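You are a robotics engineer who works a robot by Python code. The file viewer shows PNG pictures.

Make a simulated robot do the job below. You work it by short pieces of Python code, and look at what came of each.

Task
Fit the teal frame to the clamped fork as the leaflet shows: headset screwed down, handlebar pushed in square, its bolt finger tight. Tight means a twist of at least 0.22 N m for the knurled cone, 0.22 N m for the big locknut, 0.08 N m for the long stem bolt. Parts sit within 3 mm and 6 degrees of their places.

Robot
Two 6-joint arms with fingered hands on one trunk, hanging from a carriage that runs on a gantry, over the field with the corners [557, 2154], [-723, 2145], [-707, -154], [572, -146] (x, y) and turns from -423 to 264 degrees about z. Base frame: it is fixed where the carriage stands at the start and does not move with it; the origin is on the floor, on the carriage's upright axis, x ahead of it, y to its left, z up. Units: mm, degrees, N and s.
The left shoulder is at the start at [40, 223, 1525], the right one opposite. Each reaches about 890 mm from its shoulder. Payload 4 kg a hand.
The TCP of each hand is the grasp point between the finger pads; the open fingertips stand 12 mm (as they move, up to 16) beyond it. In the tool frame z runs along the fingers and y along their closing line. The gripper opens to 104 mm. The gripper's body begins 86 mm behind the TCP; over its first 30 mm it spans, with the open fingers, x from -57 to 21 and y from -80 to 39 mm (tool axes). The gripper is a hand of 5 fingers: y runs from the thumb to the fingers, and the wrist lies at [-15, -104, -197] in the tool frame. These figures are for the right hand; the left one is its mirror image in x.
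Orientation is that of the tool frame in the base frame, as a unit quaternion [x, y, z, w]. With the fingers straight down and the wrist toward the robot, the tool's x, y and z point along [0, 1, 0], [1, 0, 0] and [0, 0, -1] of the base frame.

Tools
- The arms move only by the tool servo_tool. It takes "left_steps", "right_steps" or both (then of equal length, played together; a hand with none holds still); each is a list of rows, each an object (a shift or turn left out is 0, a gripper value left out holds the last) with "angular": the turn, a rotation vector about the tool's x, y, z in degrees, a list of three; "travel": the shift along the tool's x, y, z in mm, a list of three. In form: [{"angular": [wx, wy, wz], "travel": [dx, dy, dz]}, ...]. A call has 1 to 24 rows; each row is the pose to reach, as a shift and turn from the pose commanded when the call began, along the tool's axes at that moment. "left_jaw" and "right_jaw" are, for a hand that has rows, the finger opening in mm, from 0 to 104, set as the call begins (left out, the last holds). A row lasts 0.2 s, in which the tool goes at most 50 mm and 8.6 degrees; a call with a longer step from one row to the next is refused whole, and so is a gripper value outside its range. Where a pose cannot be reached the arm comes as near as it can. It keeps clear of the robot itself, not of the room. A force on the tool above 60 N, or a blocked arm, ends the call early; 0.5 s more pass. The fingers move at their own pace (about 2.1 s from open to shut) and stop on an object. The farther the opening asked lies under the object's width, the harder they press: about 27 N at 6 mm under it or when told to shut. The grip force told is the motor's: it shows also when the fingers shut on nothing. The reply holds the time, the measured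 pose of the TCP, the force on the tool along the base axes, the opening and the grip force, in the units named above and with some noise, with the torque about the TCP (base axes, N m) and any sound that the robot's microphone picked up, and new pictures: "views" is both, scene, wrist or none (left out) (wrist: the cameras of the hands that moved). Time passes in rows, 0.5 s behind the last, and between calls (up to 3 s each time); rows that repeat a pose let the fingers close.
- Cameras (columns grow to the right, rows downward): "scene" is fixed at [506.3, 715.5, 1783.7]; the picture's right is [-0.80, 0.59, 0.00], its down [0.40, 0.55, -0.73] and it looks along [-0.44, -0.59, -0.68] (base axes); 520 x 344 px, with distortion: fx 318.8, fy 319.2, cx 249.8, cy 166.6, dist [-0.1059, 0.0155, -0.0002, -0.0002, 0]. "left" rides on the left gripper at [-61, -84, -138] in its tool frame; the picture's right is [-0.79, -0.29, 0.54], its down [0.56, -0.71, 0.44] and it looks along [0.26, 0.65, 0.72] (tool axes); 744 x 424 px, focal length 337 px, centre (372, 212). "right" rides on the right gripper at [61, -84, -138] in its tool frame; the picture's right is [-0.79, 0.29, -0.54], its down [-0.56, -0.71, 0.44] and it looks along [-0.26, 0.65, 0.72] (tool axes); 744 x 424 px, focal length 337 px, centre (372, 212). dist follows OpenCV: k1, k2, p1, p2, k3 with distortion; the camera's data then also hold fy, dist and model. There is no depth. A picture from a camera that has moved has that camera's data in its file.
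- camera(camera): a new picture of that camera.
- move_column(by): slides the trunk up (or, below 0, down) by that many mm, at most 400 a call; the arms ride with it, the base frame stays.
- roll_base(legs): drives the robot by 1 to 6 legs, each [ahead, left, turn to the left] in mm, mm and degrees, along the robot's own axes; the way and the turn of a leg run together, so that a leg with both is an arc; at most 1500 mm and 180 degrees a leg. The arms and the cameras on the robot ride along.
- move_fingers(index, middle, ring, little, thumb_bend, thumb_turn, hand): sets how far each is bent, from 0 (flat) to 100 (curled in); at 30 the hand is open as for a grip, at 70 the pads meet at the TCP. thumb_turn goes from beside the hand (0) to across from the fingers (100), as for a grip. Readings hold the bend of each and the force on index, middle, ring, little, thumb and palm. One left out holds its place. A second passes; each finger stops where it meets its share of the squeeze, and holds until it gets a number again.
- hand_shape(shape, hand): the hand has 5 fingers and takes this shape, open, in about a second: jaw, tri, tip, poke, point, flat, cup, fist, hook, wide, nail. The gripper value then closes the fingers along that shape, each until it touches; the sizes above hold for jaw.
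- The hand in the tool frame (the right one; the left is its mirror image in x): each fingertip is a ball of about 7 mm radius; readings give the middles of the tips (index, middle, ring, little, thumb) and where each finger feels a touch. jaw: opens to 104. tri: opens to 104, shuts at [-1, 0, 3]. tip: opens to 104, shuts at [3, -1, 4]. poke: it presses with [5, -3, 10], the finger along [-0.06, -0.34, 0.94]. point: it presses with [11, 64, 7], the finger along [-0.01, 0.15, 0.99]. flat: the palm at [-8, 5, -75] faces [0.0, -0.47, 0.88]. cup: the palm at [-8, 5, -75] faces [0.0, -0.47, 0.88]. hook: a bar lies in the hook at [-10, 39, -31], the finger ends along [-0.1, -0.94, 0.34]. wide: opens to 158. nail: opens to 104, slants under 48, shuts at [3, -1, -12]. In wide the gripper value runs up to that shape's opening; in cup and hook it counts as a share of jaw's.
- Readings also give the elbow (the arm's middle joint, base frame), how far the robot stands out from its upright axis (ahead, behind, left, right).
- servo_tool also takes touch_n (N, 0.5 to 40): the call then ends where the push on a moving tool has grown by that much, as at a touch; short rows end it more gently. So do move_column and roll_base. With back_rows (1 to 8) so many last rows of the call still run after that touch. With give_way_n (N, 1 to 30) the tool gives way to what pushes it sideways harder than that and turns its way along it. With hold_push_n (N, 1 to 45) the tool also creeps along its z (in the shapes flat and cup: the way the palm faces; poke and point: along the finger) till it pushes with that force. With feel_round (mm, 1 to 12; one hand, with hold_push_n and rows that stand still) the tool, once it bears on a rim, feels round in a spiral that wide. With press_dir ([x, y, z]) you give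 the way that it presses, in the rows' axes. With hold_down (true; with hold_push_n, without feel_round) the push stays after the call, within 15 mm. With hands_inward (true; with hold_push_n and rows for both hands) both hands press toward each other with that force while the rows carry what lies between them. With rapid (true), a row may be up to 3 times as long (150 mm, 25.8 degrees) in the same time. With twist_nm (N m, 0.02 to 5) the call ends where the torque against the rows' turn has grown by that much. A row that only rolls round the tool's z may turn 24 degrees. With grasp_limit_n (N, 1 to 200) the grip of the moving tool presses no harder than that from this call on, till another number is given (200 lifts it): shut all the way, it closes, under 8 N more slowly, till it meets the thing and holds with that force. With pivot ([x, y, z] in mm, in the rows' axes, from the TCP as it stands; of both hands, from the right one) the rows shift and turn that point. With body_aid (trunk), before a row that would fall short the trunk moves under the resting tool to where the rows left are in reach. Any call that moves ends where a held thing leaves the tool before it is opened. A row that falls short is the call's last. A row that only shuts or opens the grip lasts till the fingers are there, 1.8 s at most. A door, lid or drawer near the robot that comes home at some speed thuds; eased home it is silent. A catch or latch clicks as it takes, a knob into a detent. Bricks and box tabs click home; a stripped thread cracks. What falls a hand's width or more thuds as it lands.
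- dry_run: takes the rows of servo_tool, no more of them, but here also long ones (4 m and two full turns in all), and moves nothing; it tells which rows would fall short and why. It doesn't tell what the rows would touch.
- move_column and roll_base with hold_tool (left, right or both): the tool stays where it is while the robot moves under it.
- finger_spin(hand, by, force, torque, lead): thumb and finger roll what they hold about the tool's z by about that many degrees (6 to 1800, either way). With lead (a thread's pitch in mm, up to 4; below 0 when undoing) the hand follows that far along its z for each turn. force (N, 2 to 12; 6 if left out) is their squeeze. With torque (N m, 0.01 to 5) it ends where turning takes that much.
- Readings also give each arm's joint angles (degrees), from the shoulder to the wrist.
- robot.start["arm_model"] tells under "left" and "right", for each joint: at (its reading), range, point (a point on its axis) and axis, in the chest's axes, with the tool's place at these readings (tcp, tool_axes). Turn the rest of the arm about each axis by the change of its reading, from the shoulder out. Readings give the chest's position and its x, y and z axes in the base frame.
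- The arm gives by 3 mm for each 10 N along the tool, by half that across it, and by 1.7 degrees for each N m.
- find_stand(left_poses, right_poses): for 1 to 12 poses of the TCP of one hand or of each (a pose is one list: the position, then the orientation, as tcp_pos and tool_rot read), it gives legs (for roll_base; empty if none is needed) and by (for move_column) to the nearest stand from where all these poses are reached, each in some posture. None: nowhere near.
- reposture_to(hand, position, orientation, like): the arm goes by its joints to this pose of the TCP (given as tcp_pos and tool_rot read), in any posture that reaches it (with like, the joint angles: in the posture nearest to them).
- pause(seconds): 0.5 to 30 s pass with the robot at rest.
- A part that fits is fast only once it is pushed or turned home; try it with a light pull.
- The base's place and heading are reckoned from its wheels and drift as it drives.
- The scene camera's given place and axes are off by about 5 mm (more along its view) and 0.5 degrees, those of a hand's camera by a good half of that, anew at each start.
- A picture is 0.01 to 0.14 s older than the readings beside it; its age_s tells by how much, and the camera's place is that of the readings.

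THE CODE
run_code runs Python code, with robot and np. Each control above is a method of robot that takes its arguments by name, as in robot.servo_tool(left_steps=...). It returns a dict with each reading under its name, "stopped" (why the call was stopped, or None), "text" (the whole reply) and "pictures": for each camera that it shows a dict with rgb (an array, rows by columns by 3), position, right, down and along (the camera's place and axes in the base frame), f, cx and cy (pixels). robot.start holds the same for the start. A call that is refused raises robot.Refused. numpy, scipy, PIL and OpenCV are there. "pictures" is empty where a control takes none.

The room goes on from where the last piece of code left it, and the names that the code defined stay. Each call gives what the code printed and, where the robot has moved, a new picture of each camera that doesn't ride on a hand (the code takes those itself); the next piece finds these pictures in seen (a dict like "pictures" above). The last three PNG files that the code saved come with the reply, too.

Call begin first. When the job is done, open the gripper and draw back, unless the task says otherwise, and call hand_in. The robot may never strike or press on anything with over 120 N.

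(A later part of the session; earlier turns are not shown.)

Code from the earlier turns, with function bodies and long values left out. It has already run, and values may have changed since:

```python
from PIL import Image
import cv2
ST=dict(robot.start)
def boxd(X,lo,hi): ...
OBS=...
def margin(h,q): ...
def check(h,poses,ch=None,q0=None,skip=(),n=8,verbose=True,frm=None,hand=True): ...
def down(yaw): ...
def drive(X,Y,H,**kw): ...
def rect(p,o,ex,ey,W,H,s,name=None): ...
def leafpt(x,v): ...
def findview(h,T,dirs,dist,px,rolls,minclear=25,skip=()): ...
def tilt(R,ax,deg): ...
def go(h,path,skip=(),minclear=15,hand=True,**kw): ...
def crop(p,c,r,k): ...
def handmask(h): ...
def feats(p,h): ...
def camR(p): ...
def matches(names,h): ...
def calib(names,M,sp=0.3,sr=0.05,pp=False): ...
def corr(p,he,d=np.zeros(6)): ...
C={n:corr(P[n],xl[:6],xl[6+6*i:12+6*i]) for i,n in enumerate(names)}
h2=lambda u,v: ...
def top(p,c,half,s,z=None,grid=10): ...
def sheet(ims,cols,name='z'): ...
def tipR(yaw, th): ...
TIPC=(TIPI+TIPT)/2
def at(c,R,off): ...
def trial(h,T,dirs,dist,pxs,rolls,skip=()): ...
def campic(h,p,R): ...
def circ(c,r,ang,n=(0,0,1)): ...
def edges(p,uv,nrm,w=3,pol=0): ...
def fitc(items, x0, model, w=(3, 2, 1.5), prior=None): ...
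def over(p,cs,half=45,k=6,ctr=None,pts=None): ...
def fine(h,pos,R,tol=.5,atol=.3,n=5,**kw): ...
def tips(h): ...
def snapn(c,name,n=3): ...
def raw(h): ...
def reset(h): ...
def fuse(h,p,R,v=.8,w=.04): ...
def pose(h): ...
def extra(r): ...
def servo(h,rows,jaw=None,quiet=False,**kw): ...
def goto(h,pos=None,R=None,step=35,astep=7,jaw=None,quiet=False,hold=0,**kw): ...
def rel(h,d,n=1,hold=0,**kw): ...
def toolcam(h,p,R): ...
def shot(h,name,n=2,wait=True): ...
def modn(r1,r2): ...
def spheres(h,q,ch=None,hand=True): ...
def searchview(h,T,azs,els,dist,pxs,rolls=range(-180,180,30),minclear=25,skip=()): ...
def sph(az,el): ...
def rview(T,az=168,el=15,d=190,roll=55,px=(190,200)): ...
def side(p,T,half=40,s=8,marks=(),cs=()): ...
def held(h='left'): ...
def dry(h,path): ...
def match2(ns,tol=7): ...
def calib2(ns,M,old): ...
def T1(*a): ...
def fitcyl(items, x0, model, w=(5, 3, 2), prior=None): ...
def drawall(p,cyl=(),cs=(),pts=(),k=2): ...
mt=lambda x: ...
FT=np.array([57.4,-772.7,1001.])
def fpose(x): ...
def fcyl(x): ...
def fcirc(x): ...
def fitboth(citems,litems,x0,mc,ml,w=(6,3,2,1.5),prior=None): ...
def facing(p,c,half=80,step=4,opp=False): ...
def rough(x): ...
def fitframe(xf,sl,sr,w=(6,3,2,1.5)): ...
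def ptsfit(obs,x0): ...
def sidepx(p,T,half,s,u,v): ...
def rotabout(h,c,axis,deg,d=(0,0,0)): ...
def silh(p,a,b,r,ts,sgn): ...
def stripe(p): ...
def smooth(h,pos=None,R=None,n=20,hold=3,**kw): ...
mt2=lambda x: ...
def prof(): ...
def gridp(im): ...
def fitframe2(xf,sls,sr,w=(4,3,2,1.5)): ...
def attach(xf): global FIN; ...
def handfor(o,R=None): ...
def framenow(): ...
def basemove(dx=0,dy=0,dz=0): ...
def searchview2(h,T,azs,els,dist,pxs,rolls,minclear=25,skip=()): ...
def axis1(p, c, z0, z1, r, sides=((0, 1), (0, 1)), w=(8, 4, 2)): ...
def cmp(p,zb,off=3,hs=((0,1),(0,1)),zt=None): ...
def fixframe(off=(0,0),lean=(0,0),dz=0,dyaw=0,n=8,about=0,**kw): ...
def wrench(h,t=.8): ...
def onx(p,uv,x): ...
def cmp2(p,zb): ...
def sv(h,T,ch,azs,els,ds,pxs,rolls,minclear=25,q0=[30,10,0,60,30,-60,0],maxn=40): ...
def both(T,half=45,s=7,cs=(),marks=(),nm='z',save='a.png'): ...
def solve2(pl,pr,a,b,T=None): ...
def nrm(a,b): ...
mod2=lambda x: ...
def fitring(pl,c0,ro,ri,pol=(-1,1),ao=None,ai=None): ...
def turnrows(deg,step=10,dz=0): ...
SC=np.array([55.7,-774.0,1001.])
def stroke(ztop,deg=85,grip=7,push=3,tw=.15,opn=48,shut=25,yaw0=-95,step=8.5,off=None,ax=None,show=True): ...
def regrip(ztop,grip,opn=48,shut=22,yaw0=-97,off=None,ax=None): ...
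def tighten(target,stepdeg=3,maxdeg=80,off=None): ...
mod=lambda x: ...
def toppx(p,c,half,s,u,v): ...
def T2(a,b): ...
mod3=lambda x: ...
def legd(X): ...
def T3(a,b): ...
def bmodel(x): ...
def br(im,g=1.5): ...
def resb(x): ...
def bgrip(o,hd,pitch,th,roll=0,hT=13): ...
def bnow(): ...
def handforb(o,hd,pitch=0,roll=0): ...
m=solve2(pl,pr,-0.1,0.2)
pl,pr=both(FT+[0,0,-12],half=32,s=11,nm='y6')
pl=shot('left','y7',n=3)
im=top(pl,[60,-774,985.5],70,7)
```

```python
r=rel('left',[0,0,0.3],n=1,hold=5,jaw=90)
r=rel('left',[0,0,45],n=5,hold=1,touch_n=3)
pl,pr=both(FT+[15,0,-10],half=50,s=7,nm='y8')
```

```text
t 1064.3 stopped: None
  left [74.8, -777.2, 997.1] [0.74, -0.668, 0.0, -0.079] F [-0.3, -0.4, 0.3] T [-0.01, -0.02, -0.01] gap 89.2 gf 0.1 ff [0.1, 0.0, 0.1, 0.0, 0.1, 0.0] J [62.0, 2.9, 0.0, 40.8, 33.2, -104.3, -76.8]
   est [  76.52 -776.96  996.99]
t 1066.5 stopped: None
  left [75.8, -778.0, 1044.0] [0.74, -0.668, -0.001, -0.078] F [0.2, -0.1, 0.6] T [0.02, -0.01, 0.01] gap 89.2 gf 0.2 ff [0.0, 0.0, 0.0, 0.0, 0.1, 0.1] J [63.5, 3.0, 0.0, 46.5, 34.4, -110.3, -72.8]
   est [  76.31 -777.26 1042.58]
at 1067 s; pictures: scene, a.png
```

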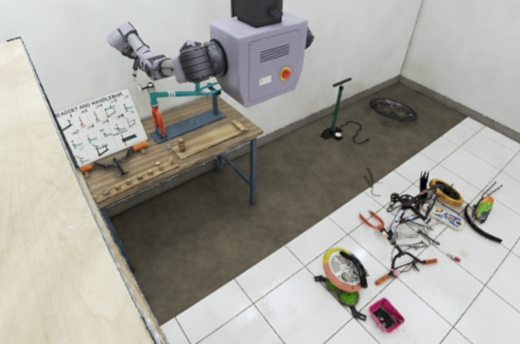

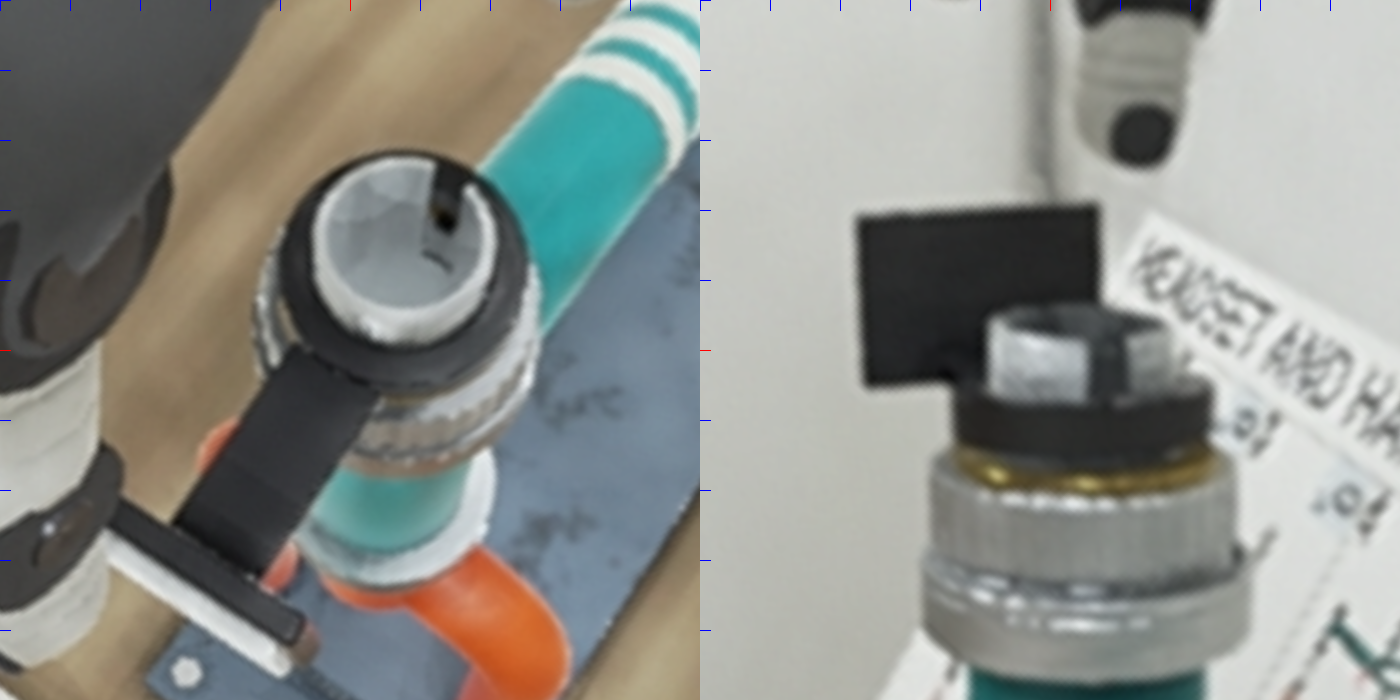

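```python
cn=np.array([466.3,-507,685.]);Rn=down(-82)
pth=[(np.array([130,-720,1060.]),down(-130)),(np.array([300,-620,960.]),Rn),at(cn+[5,0,130],Rn,TIPC),at(cn+[15,0,60],Rn,TIPC)]
r=go('left',pth,skip=('parts',),jaw=52)
pl=shot('left','n1',n=3)
r=go('left',[at(cn+[3,0,26],Rn,TIPC)],skip=('parts',),step=15)
p2=shot('left','n2',n=3)
Image.fromarray(np.hstack([top(pl,cn+[0,0,5],28,12),top(p2,cn+[0,0,5],28,12)])).save('a.png')
```

```text
check left err 0.0 margin 4 dq 19 clear (25, 'fork', 'f0') q [-10.  47.   0.  69.  62. -31. -15.]
t 1073.8 stopped: None
  left [485.8, -508.6, 748.8] [0.998, 0.069, 0.001, -0.001] F [-0.7, -0.4, -0.8] T [0.0, 0.01, -0.02] gap 51.7 gf 0.1 ff [0.0, 0.0, 0.0, 0.0, 0.1, 0.1] J [-9.4, 47.1, 0.0, 69.5, 61.4, -31.0, -15.3]
check left err 0.0 margin 59 dq 3 clear (35, 'bench', 'f0') q [ -5.  42.   0.  63.  62. -30. -22.]
t 1075.3 stopped: None
  left [473.5, -505.8, 714.5] [0.998, 0.069, 0.001, -0.001] F [0.0, -0.4, 0.7] T [-0.01, 0.03, -0.01] gap 51.7 gf 0.0 ff [0.0, 0.0, 0.0, 0.1, 0.1, 0.0] J [-5.6, 42.2, 0.0, 63.3, 61.5, -29.7, -21.7]
at 1076 s; pictures: scene, a.png
```

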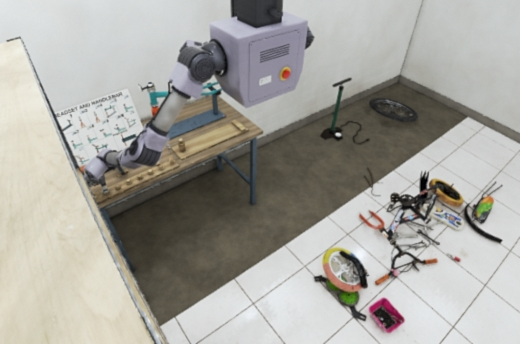

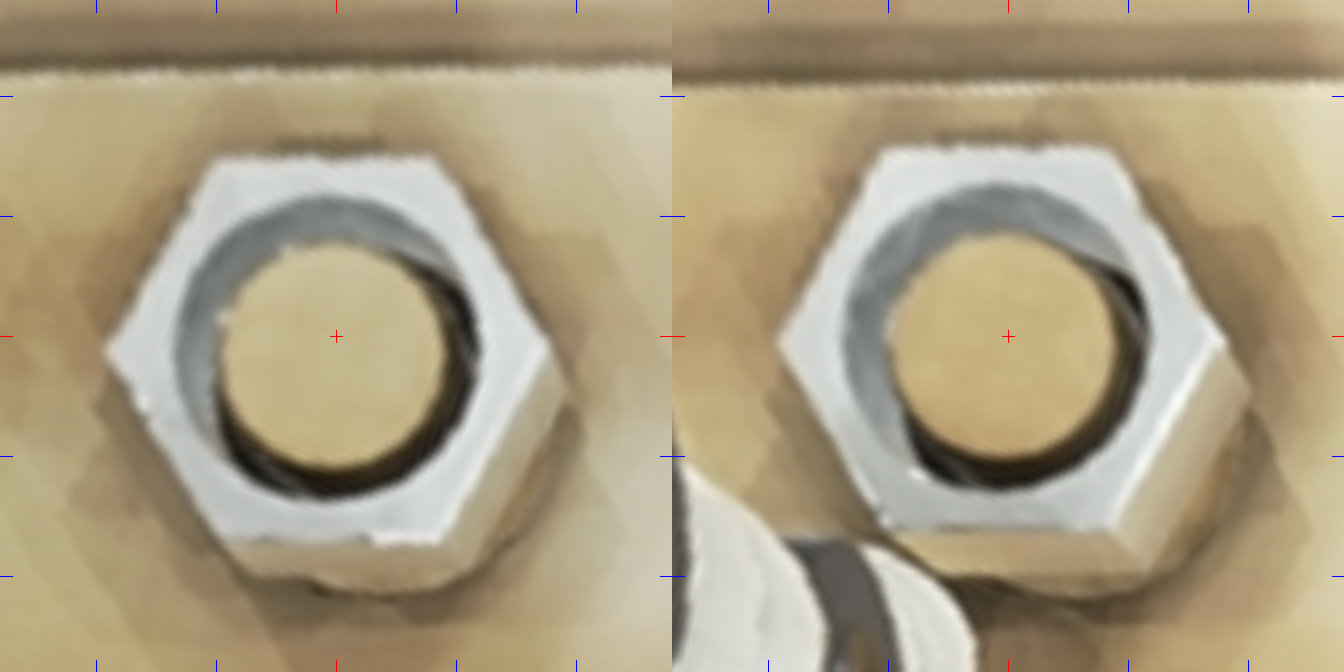

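```python
cn=np.array([467.0,-506.5,684.6])
r=goto('left',*at(cn,Rn,TIPC),step=5,hold=1,touch_n=2.5)
r=rel('left',[0,0,0],n=1,hold=10,jaw=20,grasp_limit_n=7)
t=tips('left');print(np.linalg.norm(t[0]-t[4]),ST['left_touch'],t[[0,4]])
r=rel('left',[0,0,25],n=5,hold=1)
pl=shot('left','n3',n=3)
Image.fromarray(np.hstack([top(pl,cn+[0,0,29.2],28,12),side(pl,cn+[0,0,29.2],28,12)])).save('a.png')
```

```text
t 1077.5 stopped: None
  left [471.8, -506.0, 687.1] [0.998, 0.068, 0.001, -0.001] F [-0.4, -0.6, 0.1] T [0.01, 0.01, 0.01] gap 51.7 gf 0.1 ff [0.0, 0.0, 0.1, 0.0, 0.0, 0.0] J [-0.8, 39.3, 0.0, 55.3, 65.4, -28.9, -30.9]
   est [ 471.29 -506.5   687.99]
t 1080.4 stopped: None
  left [471.9, -506.1, 687.3] [0.998, 0.068, 0.001, -0.001] F [0.1, -0.1, 0.4] T [0.01, 0.0, 0.0] gap 28.5 gf 6.6 ff [5.9, 0.0, 0.1, 0.0, 5.8, 0.0] J [-0.8, 39.4, 0.0, 55.3, 65.3, -28.9, -30.8]
   est [ 471.29 -506.5   687.99]
41.84220357485974 [[-5.8, 15.1, 3.9], None, None, None, [0.1, -17.1, 3.1]] [[ 467.44 -526.63  684.28]
 [ 468.97 -484.82  684.5 ]]
t 1081.8 stopped: None
  left [470.4, -508.0, 711.7] [0.998, 0.069, 0.0, -0.002] F [0.7, 0.8, -1.5] T [-0.01, 0.0, 0.02] gap 28.5 gf 7.1 ff [6.1, 0.1, 0.0, 0.0, 6.0, 0.0] J [-5.4, 41.8, 0.0, 63.2, 60.7, -29.7, -21.4]
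   est [ 471.05 -506.9   712.65]
at 1082 s; pictures: scene, a.png
```

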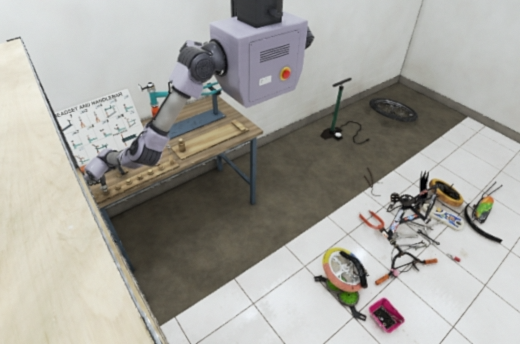

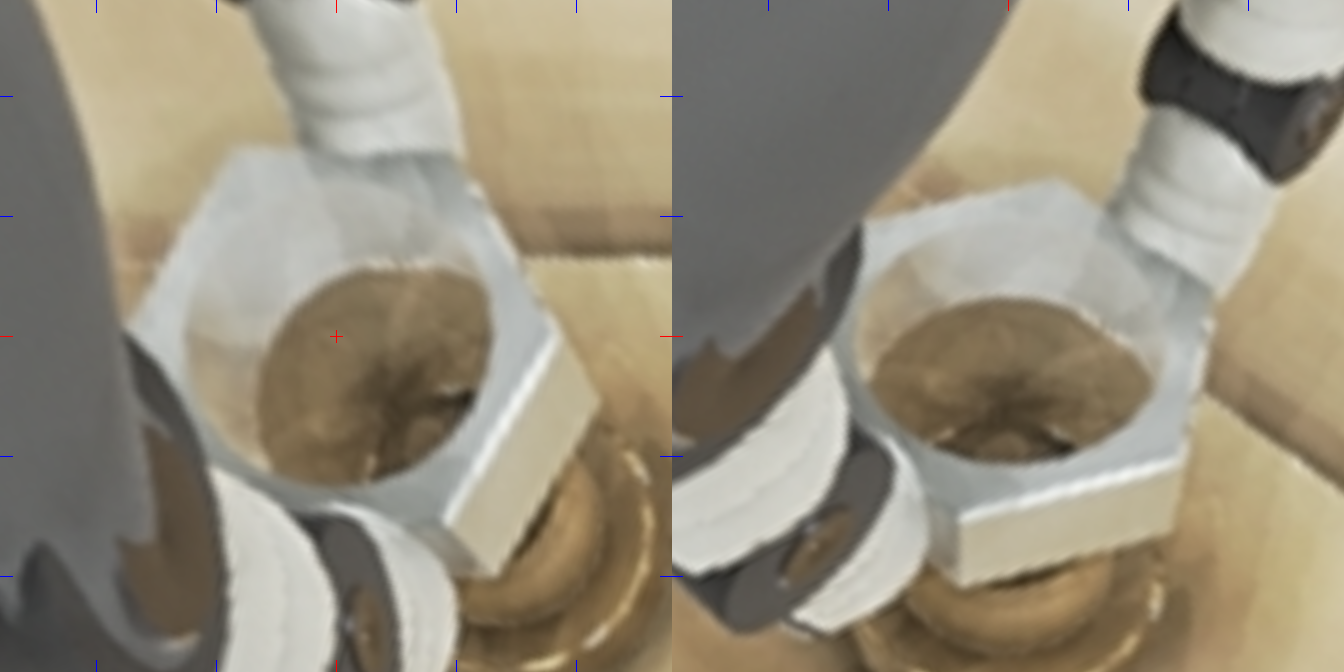

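```python
p0,R0=pose('left');RINGC=R0.T@(np.array([466.8,-506.9,713.8])-p0);RINGN=np.array([0,0,-1.]);print(RINGC)
OBS['brk']=lambda X:np.minimum(boxd(X,[105,-795,978],[115,-753,1012]),boxd(X,[70,-783,978],[110,-765,988]))
Rs=down(-100)
pth=[(p0+[0,0,60],R0),(np.array([260,-620,1000.]),Rs),at(SC+[50,50,65],Rs,RINGC),at(SC+[0,0,48],Rs,RINGC)]
r=go('left',pth,skip=('parts',),step=25)
r=goto('left',*at(SC+[0,0,12+5],Rs,RINGC),step=8,hold=1)
c,n=held();print(c,n)
pl,pr=both(FT+[0,0,5],half=32,s=11,cs=[(SC,12.5,[0,0,1.]),(c,12.8,n)],nm='n4')
```

```text
[-3.9  -0.61 -1.38]
check left err 0.0 margin 14 dq 14 clear (32, 'fork', 'f4') q [ 38.  -7.   0.  90.  -1. -92.  -8.]
t 1090.1 stopped: None
  left [59.2, -775.6, 1049.7] [0.996, -0.085, -0.002, 0.0] F [0.1, -0.1, -0.3] T [0.02, -0.04, -0.02] gap 27.8 gf 7.1 ff [5.8, 0.1, 0.1, 0.0, 5.8, 0.0] J [38.7, -7.1, 0.0, 90.2, -1.0, -92.4, -7.6]
t 1091.3 stopped: None
  left [59.4, -774.9, 1016.8] [0.996, -0.085, -0.002, 0.001] F [0.4, -0.5, -0.2] T [0.0, 0.01, -0.02] gap 27.8 gf 6.7 ff [6.1, 0.0, 0.1, 0.0, 6.2, 0.0] J [35.8, -6.8, 0.0, 88.5, -0.8, -87.6, -7.9]
   est [  59.42 -775.14 1016.68]
[  55.69 -773.87 1018.07] [0. 0. 1.]
at 1092 s; pictures: scene, a.png
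```

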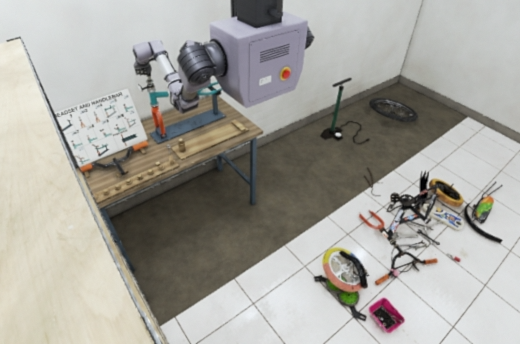

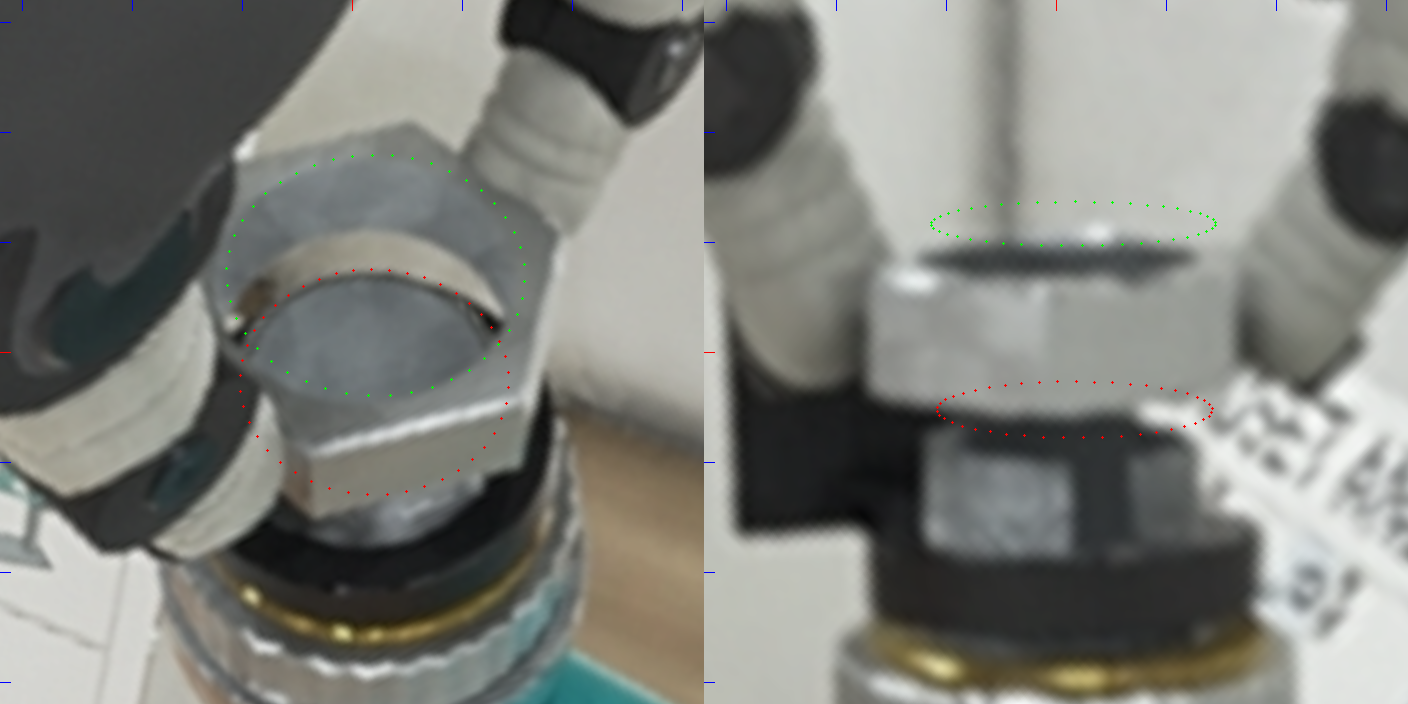

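```python
m=solve2(pl,pr,0.0,0.3)
r=rel('left',[m[0],m[1],-1],n=1,quiet=True)
r=rel('left',[0,0,-16],n=20,hold=1,touch_n=2.5)
print(held()[0],wrench('left'))
pl,pr=both(FT+[0,0,-4],half=32,s=11,nm='n5')
```

```text
t 1095.6 stopped: stopped in row 14 (left hand): the force on the tool changed by as much as was asked; the commanded pose now lies on the row's line, as far along as the tool got
  left [59.5, -777.0, 1005.9] [0.996, -0.086, -0.002, 0.001] F [-3.0, 2.2, -0.3] T [0.02, 0.04, 0.02] gap 26.6 gf 6.9 ff [5.9, 0.0, 0.1, 0.0, 6.6, 0.0] J [35.2, -6.5, 0.0, 87.3, -0.3, -86.0, -7.9]
   est [  59.77 -775.8  1005.9 ]
   >> ["stopped in row 14 (left hand): the force on the tool changed by as much as was asked; the commanded pose now lies on the row's line, as far along as the tool got"]
[  56.04 -774.54 1007.29] (array([-2.24,  1.78, -0.21]), array([-0.02, -0.01,  0.02]))
at 1097 s; pictures: scene, a.png
```

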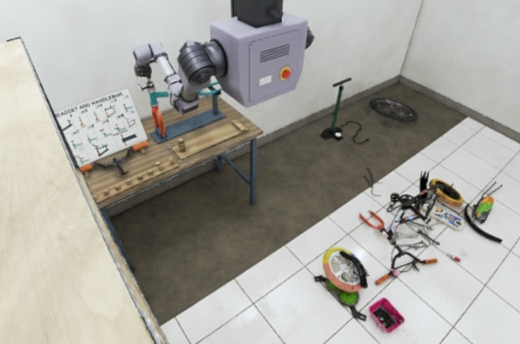

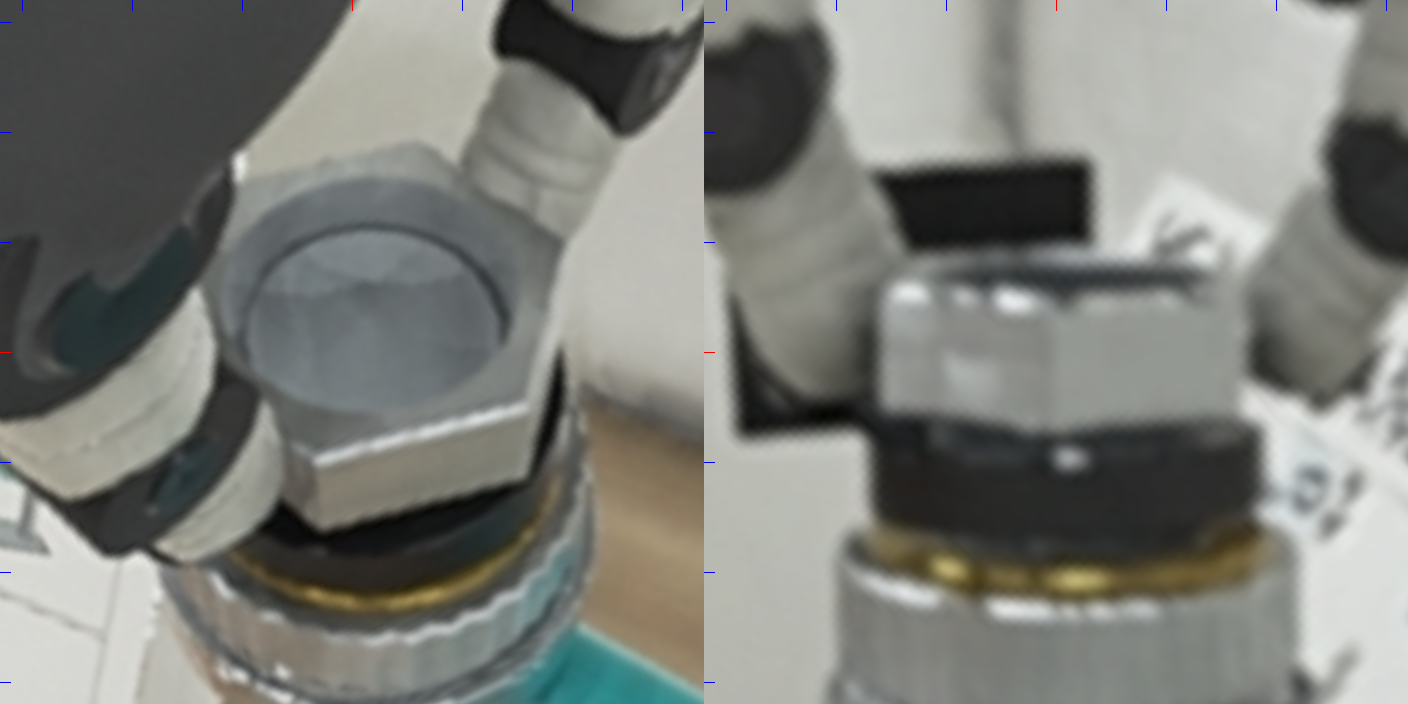

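```python
r=rel('left',[-0.5,0.4,0],n=1,hold=1,quiet=True);print(wrench('left'))
for i in range(4):
    r=rel('left',[0,0,-0.8],n=2,hold=1,quiet=True);F,T=wrench('left',.5);print(held()[0],F,T)
    if F[2]>3: break
pl,pr=both(FT+[0,0,-4],half=32,s=11,nm='n6')
```

```text
(array([-2.07, -0.41, -0.65]), array([0.01, 0.03, 0.  ]))
[  56.02 -774.51 1006.12] [-1.    0.14  0.16] [0.02 0.   0.04]
[  56.02 -774.51 1005.32] [-2.87 -0.18  0.35] [-0.02  0.02  0.  ]
[  56.02 -774.51 1004.52] [-3.23  0.19  1.53] [ 0.02  0.03 -0.02]
[  56.02 -774.51 1003.72] [-1.72  1.73  2.54] [ 0.01 -0.02  0.01]
at 1104 s; pictures: scene, a.png
```

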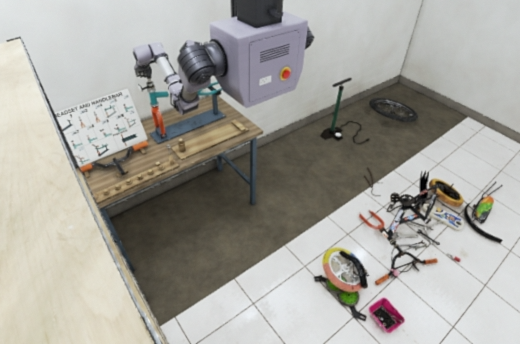

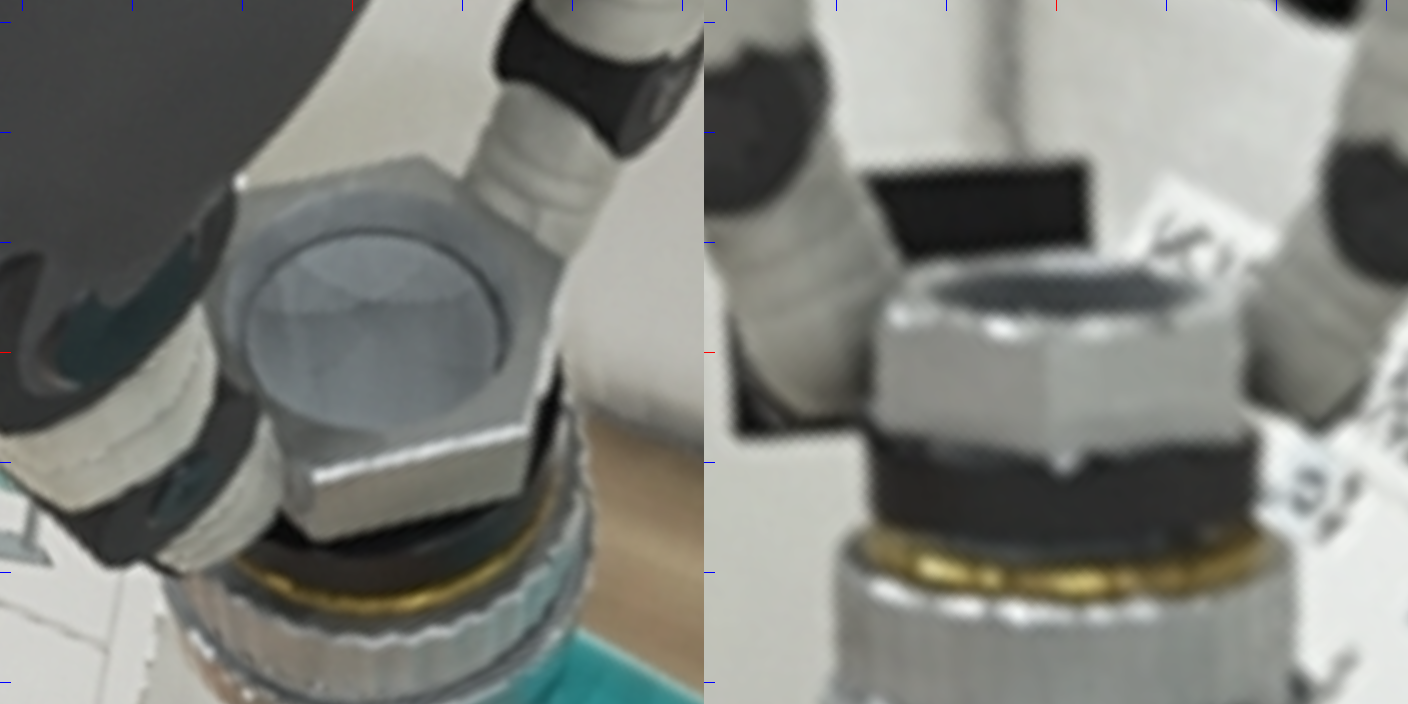

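```python
SC=np.array([55.6,-774.1,1001.]);pv=RINGC+[0,0,5.]
r=servo('left',turnrows(60,7.5),pivot=pv.tolist(),hold_push_n=2.5,twist_nm=0.15)
zt=1004.8
for i in range(3):
    r=stroke(zt,deg=60,grip=7,push=2,opn=42,shut=20,yaw0=-100,step=7.5);zt-=.17
    if r['stopped']: break
def back(opn=42,yaw0=-100):
    r=rel('left',[0,0,0],n=1,hold=1,jaw=opn,quiet=True)
    p0,R0=pose('left');y=np.degrees(np.arctan2(R0[1,1],R0[0,1]))
    r=servo('left',turnrows(-((yaw0-y+180)%360-180),15),pivot=(RINGC+[0,0,5.]).tolist(),quiet=True)
back()
pl,pr=both(FT+[0,0,-4],half=32,s=11,nm='n7')
```

```text
t 1105.6 stopped: None
  left [57.2, -778.0, 1003.6] [0.819, -0.574, -0.001, -0.001] F [-2.3, 1.5, 1.7] T [0.0, 0.01, 0.07] gap 26.7 gf 7.3 ff [7.4, 0.0, 0.0, 0.1, 5.6, 0.0] J [48.7, 3.9, 0.0, 67.2, 38.4, -100.6, -60.3]
   est [  57.2 -778.  1003.6]
gap 28.5 F [ 0.2 -0.2 -0.1] -> turned 60 z [  56.8 -774.8 1002.8] F [-0.6, 0.8, 1.4] T [0.0, 0.03, 0.06] ff [6.6, 0.0, 0.0, 0.0, 5.5, 0.0] 
gap 27.2 F [-0.6 -0.1  0.3] -> turned 60 z [  54.7 -773.5 1003.8] F [1.2, 1.9, 1.7] T [-0.02, 0.01, 0.04] ff [6.1, 0.1, 0.1, 0.0, 7.4, 0.1] 
gap 30.7 F [ 0.1  0.3 -0.5] -> turned 60 z [  55.1 -773.7 1003.1] F [0.3, 2.1, 1.4] T [0.0, 0.0, 0.02] ff [5.1, 0.0, 0.0, 0.1, 6.8, 0.0]
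at 1132 s; pictures: scene, a.png
```

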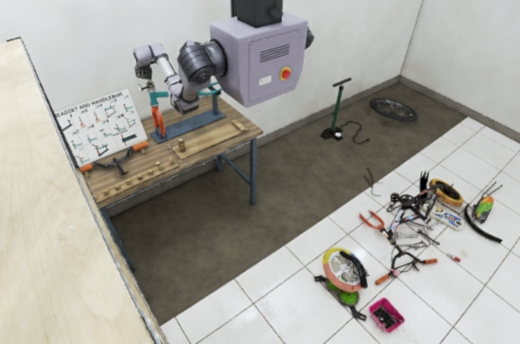

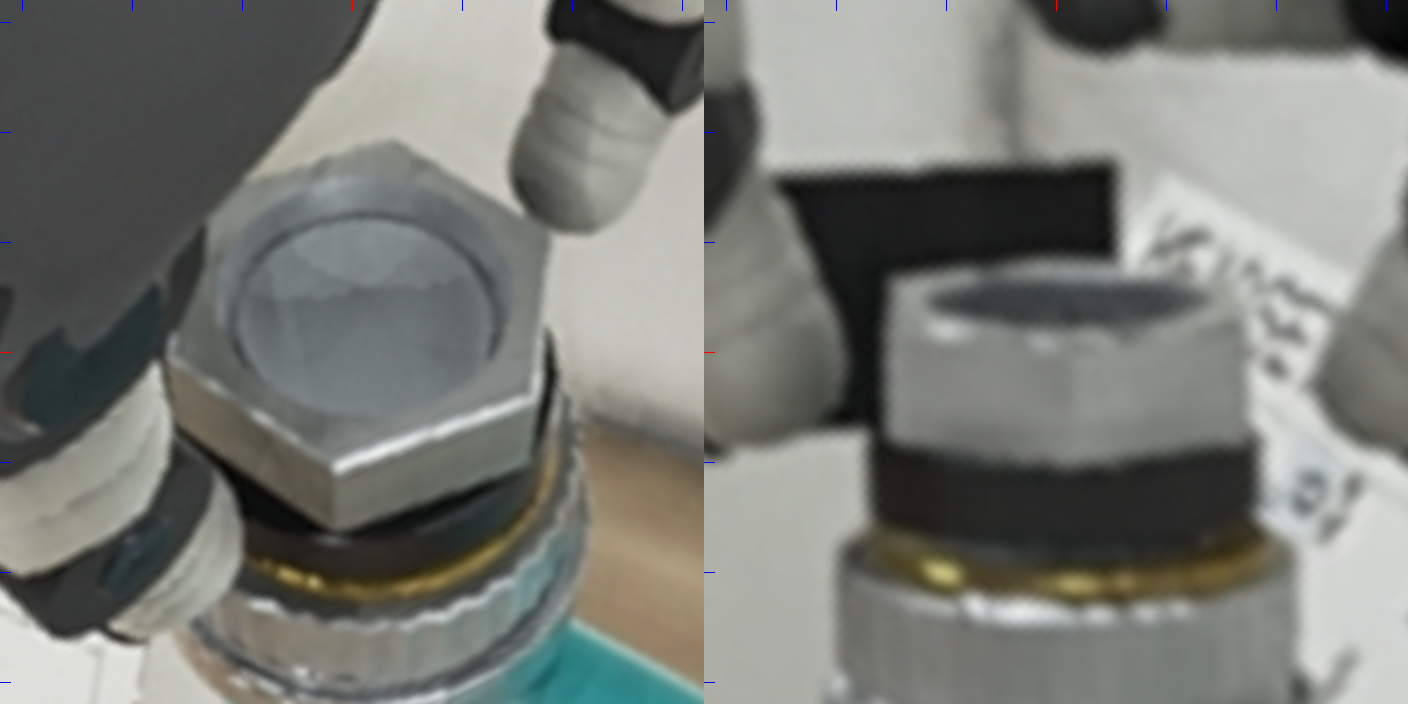

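```python
def brkhead(pr):
    im=side(pr,FT+[0,0,-4],32,11).astype(float).mean(2)
    # top edge of the plate near its right end, then its right edge
    col=im[60:260,250:300].mean(1);top_=60+np.argmax(col<90)
    row=im[top_+20:top_+55].mean(0);i=280+np.argmax(row[280:]>110)
    return top_,i+704,round(1.3-np.degrees((i+704-1090)/11*1.16/56),1)
for k in ('n5r','n6r','n7r'): print(brkhead(C[k]))
zt=1004.3
for i in range(4):
    r=stroke(zt,deg=62,grip=7,push=1.5,opn=42,shut=20,yaw0=-99,step=7.75);zt-=.17
    if r['stopped']: break
    pr=shot('right','t',wait=False);print(brkhead(pr))
back()
pl,pr=both(FT+[0,0,-4],half=32,s=11,nm='n8');print(brkhead(pr))
```

```text
(np.int64(166), np.int64(1093), np.float64(1.0))
(np.int64(167), np.int64(1090), np.float64(1.3))
(np.int64(167), np.int64(1118), np.float64(-1.7))
gap 30.1 F [ 0.   2.4 -0.1] -> turned 62 z [  56.4 -773.2 1003.8] F [1.5, 2.2, 1.0] T [0.01, -0.03, 0.04] ff [4.3, 0.0, 0.0, 0.0, 6.1, 0.1] 
(np.int64(60), np.int64(1021), np.float64(8.7))
gap 30.8 F [-0.1  2.7  0.6] -> turned 62 z [  55.4 -773.6 1002.1] F [1.6, 3.3, 0.7] T [0.03, 0.0, 0.05] ff [5.0, 0.1, 0.1, 0.1, 6.8, 0.0] 
(np.int64(60), np.int64(1027), np.float64(8.1))
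gap 27.6 F [0.5 1.1 0.2] -> turned 62 z [  56.2 -774.  1003.4] F [-0.4, 4.1, 0.6] T [0.02, -0.01, 0.04] ff [6.5, 0.0, 0.0, 0.0, 6.7, 0.1] 
(np.int64(60), np.int64(1027), np.float64(8.1))
gap 27.1 F [0.3 0.4 0. ] -> turned 62 z [  54.3 -772.9 1002.8] F [0.2, 0.7, 1.4] T [0.02, -0.01, 0.07] ff [6.9, 0.1, 0.0, 0.0, 7.6, 0.0] 
(np.int64(60), np.int64(1022), np.float64(8.6))
(np.int64(163), np.int64(1178), np.float64(-8.2))
at 1162 s; pictures: scene, a.png
```

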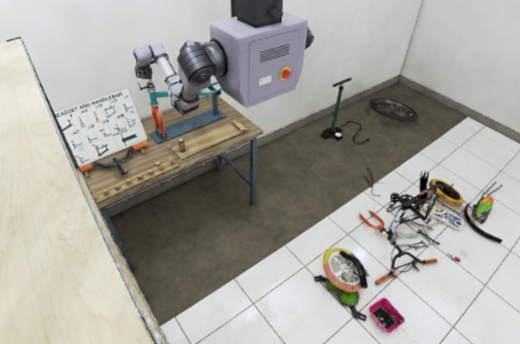

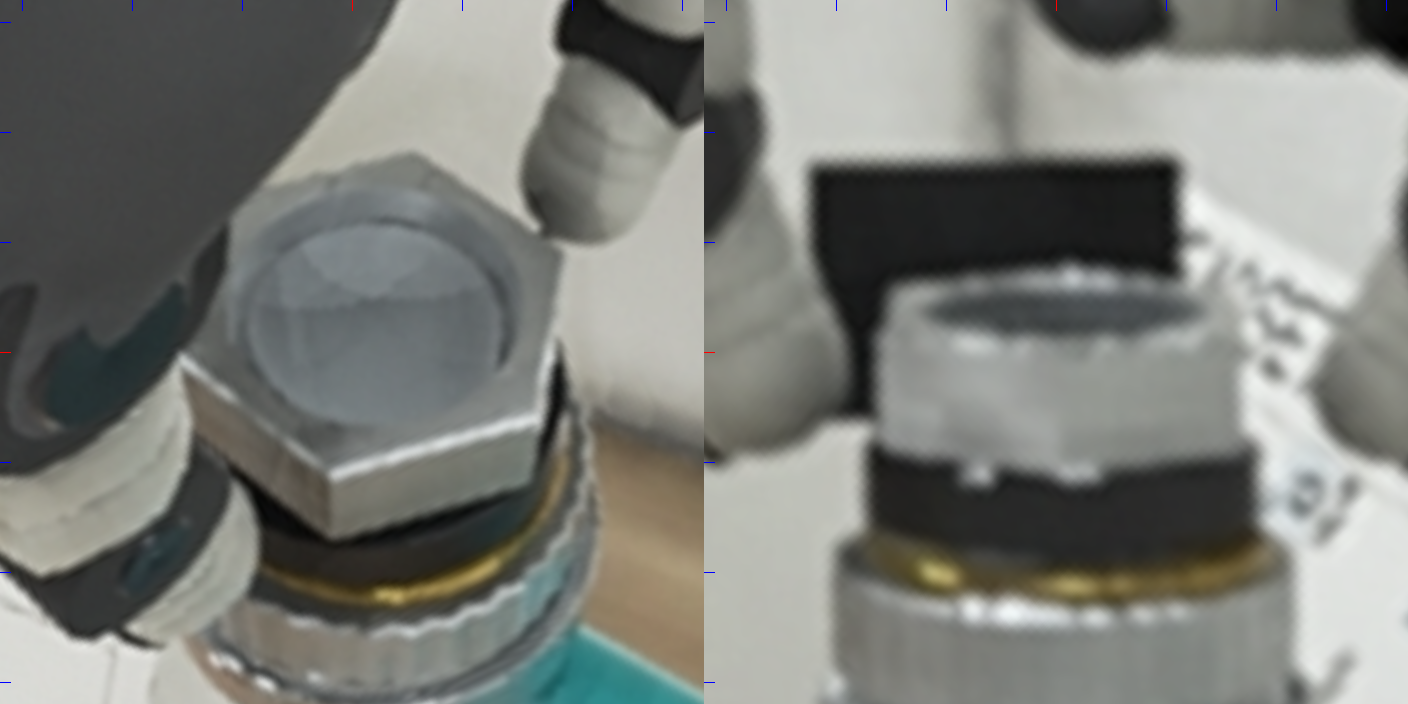

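```python
zt=1003.6
for i in range(7):
    r=stroke(zt,deg=61,grip=7,push=1.5,opn=42,shut=20,yaw0=-99,step=7.7,tw=.12);zt-=.17
    if r['stopped']: break
back()
pl,pr=both(FT+[0,0,-4],half=32,s=11,nm='n9');print(brkhead(pr))
```

```text
gap 31.7 F [-1.2  0.   0.3] -> turned 61 z [  56.4 -773.9 1002.5] F [-0.7, 0.0, 0.6] T [-0.01, 0.02, 0.05] ff [5.6, 0.0, 0.0, 0.0, 5.7, 0.0] 
gap 30.4 F [ 0.8  1.3 -0.2] -> turned 61 z [  56.  -773.8 1000.9] F [1.5, 1.3, 0.8] T [0.04, -0.01, 0.02] ff [4.5, 0.1, 0.0, 0.0, 6.1, 0.0] 
gap 29.2 F [0.6 0.5 0. ] -> turned 61 z [  56.8 -774.  1001.4] F [1.0, 0.2, 1.1] T [0.02, -0.02, 0.04] ff [5.8, 0.0, 0.0, 0.1, 6.5, 0.0] 
gap 27.8 F [-0.6 -0.6  0.1] -> turned 61 z [  55.1 -771.9 1003.1] F [1.0, 2.5, 1.5] T [0.0, -0.01, 0.03] ff [5.9, 0.0, 0.1, 0.1, 7.6, 0.0] 
gap 27.9 F [-0.5  1.2  0.1] -> turned 61 z [  56.3 -773.2 1002.8] F [0.3, 1.8, 0.6] T [0.0, 0.02, 0.05] ff [5.8, 0.0, 0.1, 0.0, 7.2, 0.0] 
gap 27.1 F [-0.7  0.3  0.2] -> turned 61 z [  55.3 -773.1 1000.7] F [-0.5, 3.5, 0.9] T [-0.01, -0.01, 0.07] ff [7.1, 0.1, 0.1, 0.1, 7.9, 0.0] 
gap 27.1 F [0.  1.2 0.2] -> turned 61 z [  56.  -773.8 1000.7] F [0.4, 2.9, 0.6] T [0.0, 0.01, 0.01] ff [5.8, 0.0, 0.0, 0.1, 7.1, 0.0] 
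(np.int64(153), np.int64(1238), np.float64(-14.7))
at 1213 s; pictures: scene, a.png
```

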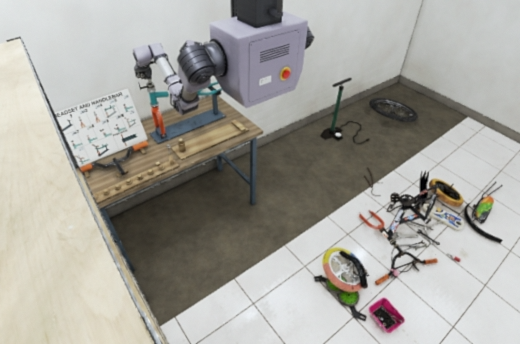

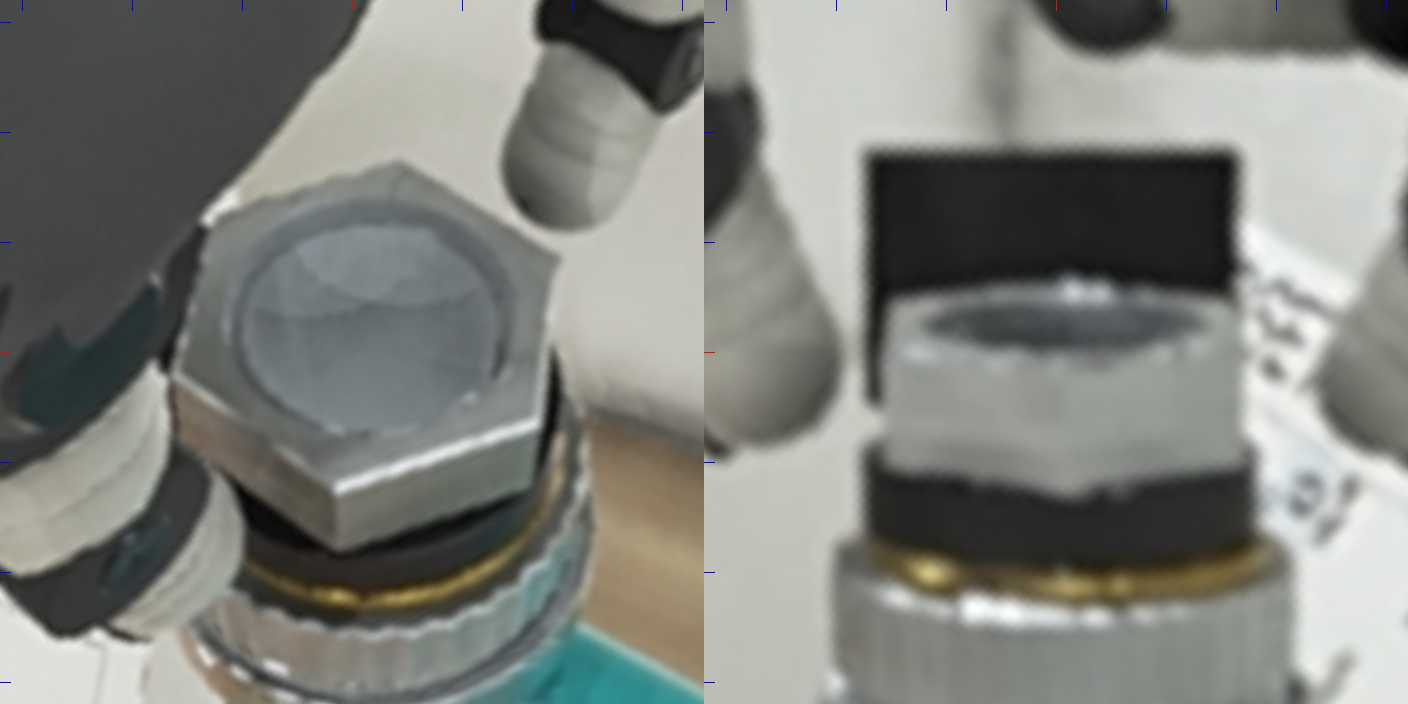

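```python
def bpose(h,z=1000.,rad=55.5):
    return at([SC[0]+rad*np.cos(np.radians(h)),SC[1]+rad*np.sin(np.radians(h)),z],tipR(h-90,0),TIPC)
r=rel('left',[0,0,30],n=3,hold=1,jaw=54,quiet=True)
r=goto('left',*bpose(-14,1032),step=20,quiet=True)
r=goto('left',*bpose(-14,1000),step=6,touch_n=2,hold=1)
pl=shot('left','t1');pr=shot('right','t2',wait=False);print(brkhead(pr))
Image.fromarray(br(np.hstack([top(pl,[85,-780,995],60,6),side(pr,FT+[0,0,-4],45,8)]),1.2)).save('a.png')
```

```text
t 1216.6 stopped: None
  left [112.7, -787.7, 1003.5] [0.998, -0.055, -0.003, 0.007] F [-1.0, 0.3, 0.1] T [0.01, 0.02, 0.03] gap 51.6 gf 0.1 ff [0.1, 0.1, 0.0, 0.1, 0.0, 0.1] J [35.9, 0.2, 0.0, 85.3, 4.5, -83.5, -5.5]
   est [ 113.17 -788.32 1003.63]
(np.int64(152), np.int64(1239), np.float64(-14.8))
at 1217 s; pictures: scene, a.png
```

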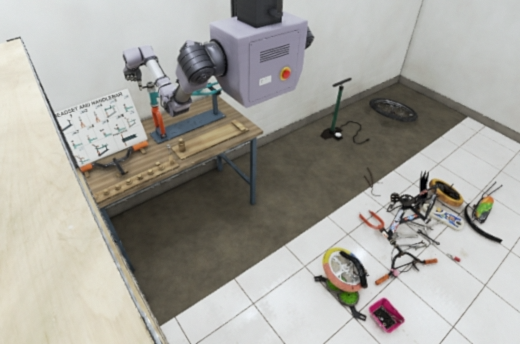

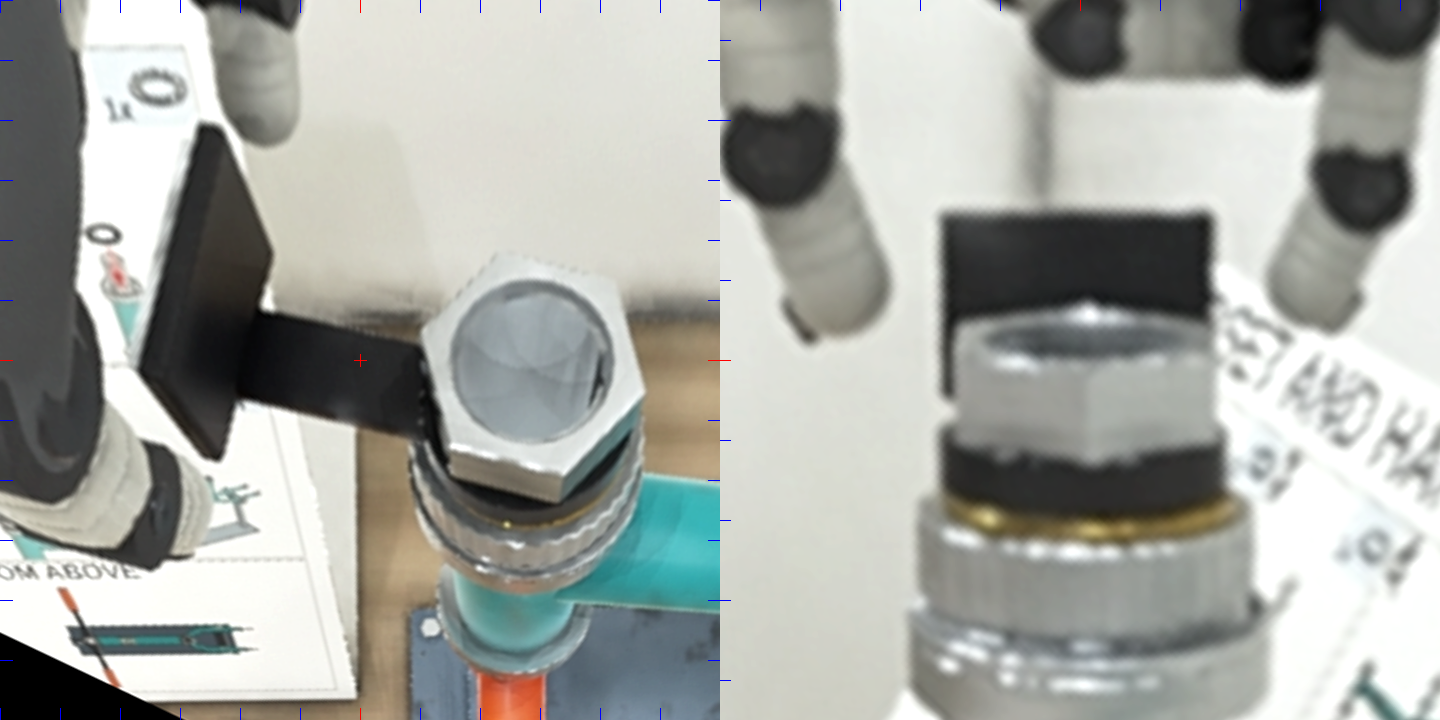

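```python
r=rel('left',[0,0,0],n=1,hold=3,jaw=42,quiet=True)
p0,R0=pose('left');pvs=R0.T@(np.array([SC[0],SC[1],1000.])-p0)
r=servo('left',turnrows(-20,2),pivot=pvs.tolist(),touch_n=4)
r=rel('left',[0,0,0],n=1,hold=2,jaw=54,quiet=True)
pl=shot('left','t1');pr=shot('right','t2',wait=False);print(brkhead(pr))
Image.fromarray(br(np.hstack([top(pl,[85,-775,995],60,6),side(pr,FT+[0,0,-4],45,8)]),1.2)).save('a.png')
```

```text
t 1221.0 stopped: None
  left [114.6, -767.7, 1002.0] [0.993, 0.12, -0.002, 0.007] F [0.4, 1.0, 1.1] T [-0.03, 0.01, 0.0] gap 41.6 gf 0.1 ff [0.0, 0.0, 0.0, 0.1, 0.0, 0.0] J [32.6, -5.0, 0.0, 88.5, -13.0, -84.1, 12.0]
   est [ 114.26 -767.58 1002.71]
(np.int64(150), np.int64(1064), np.float64(4.1))
at 1223 s; pictures: scene, a.png
```

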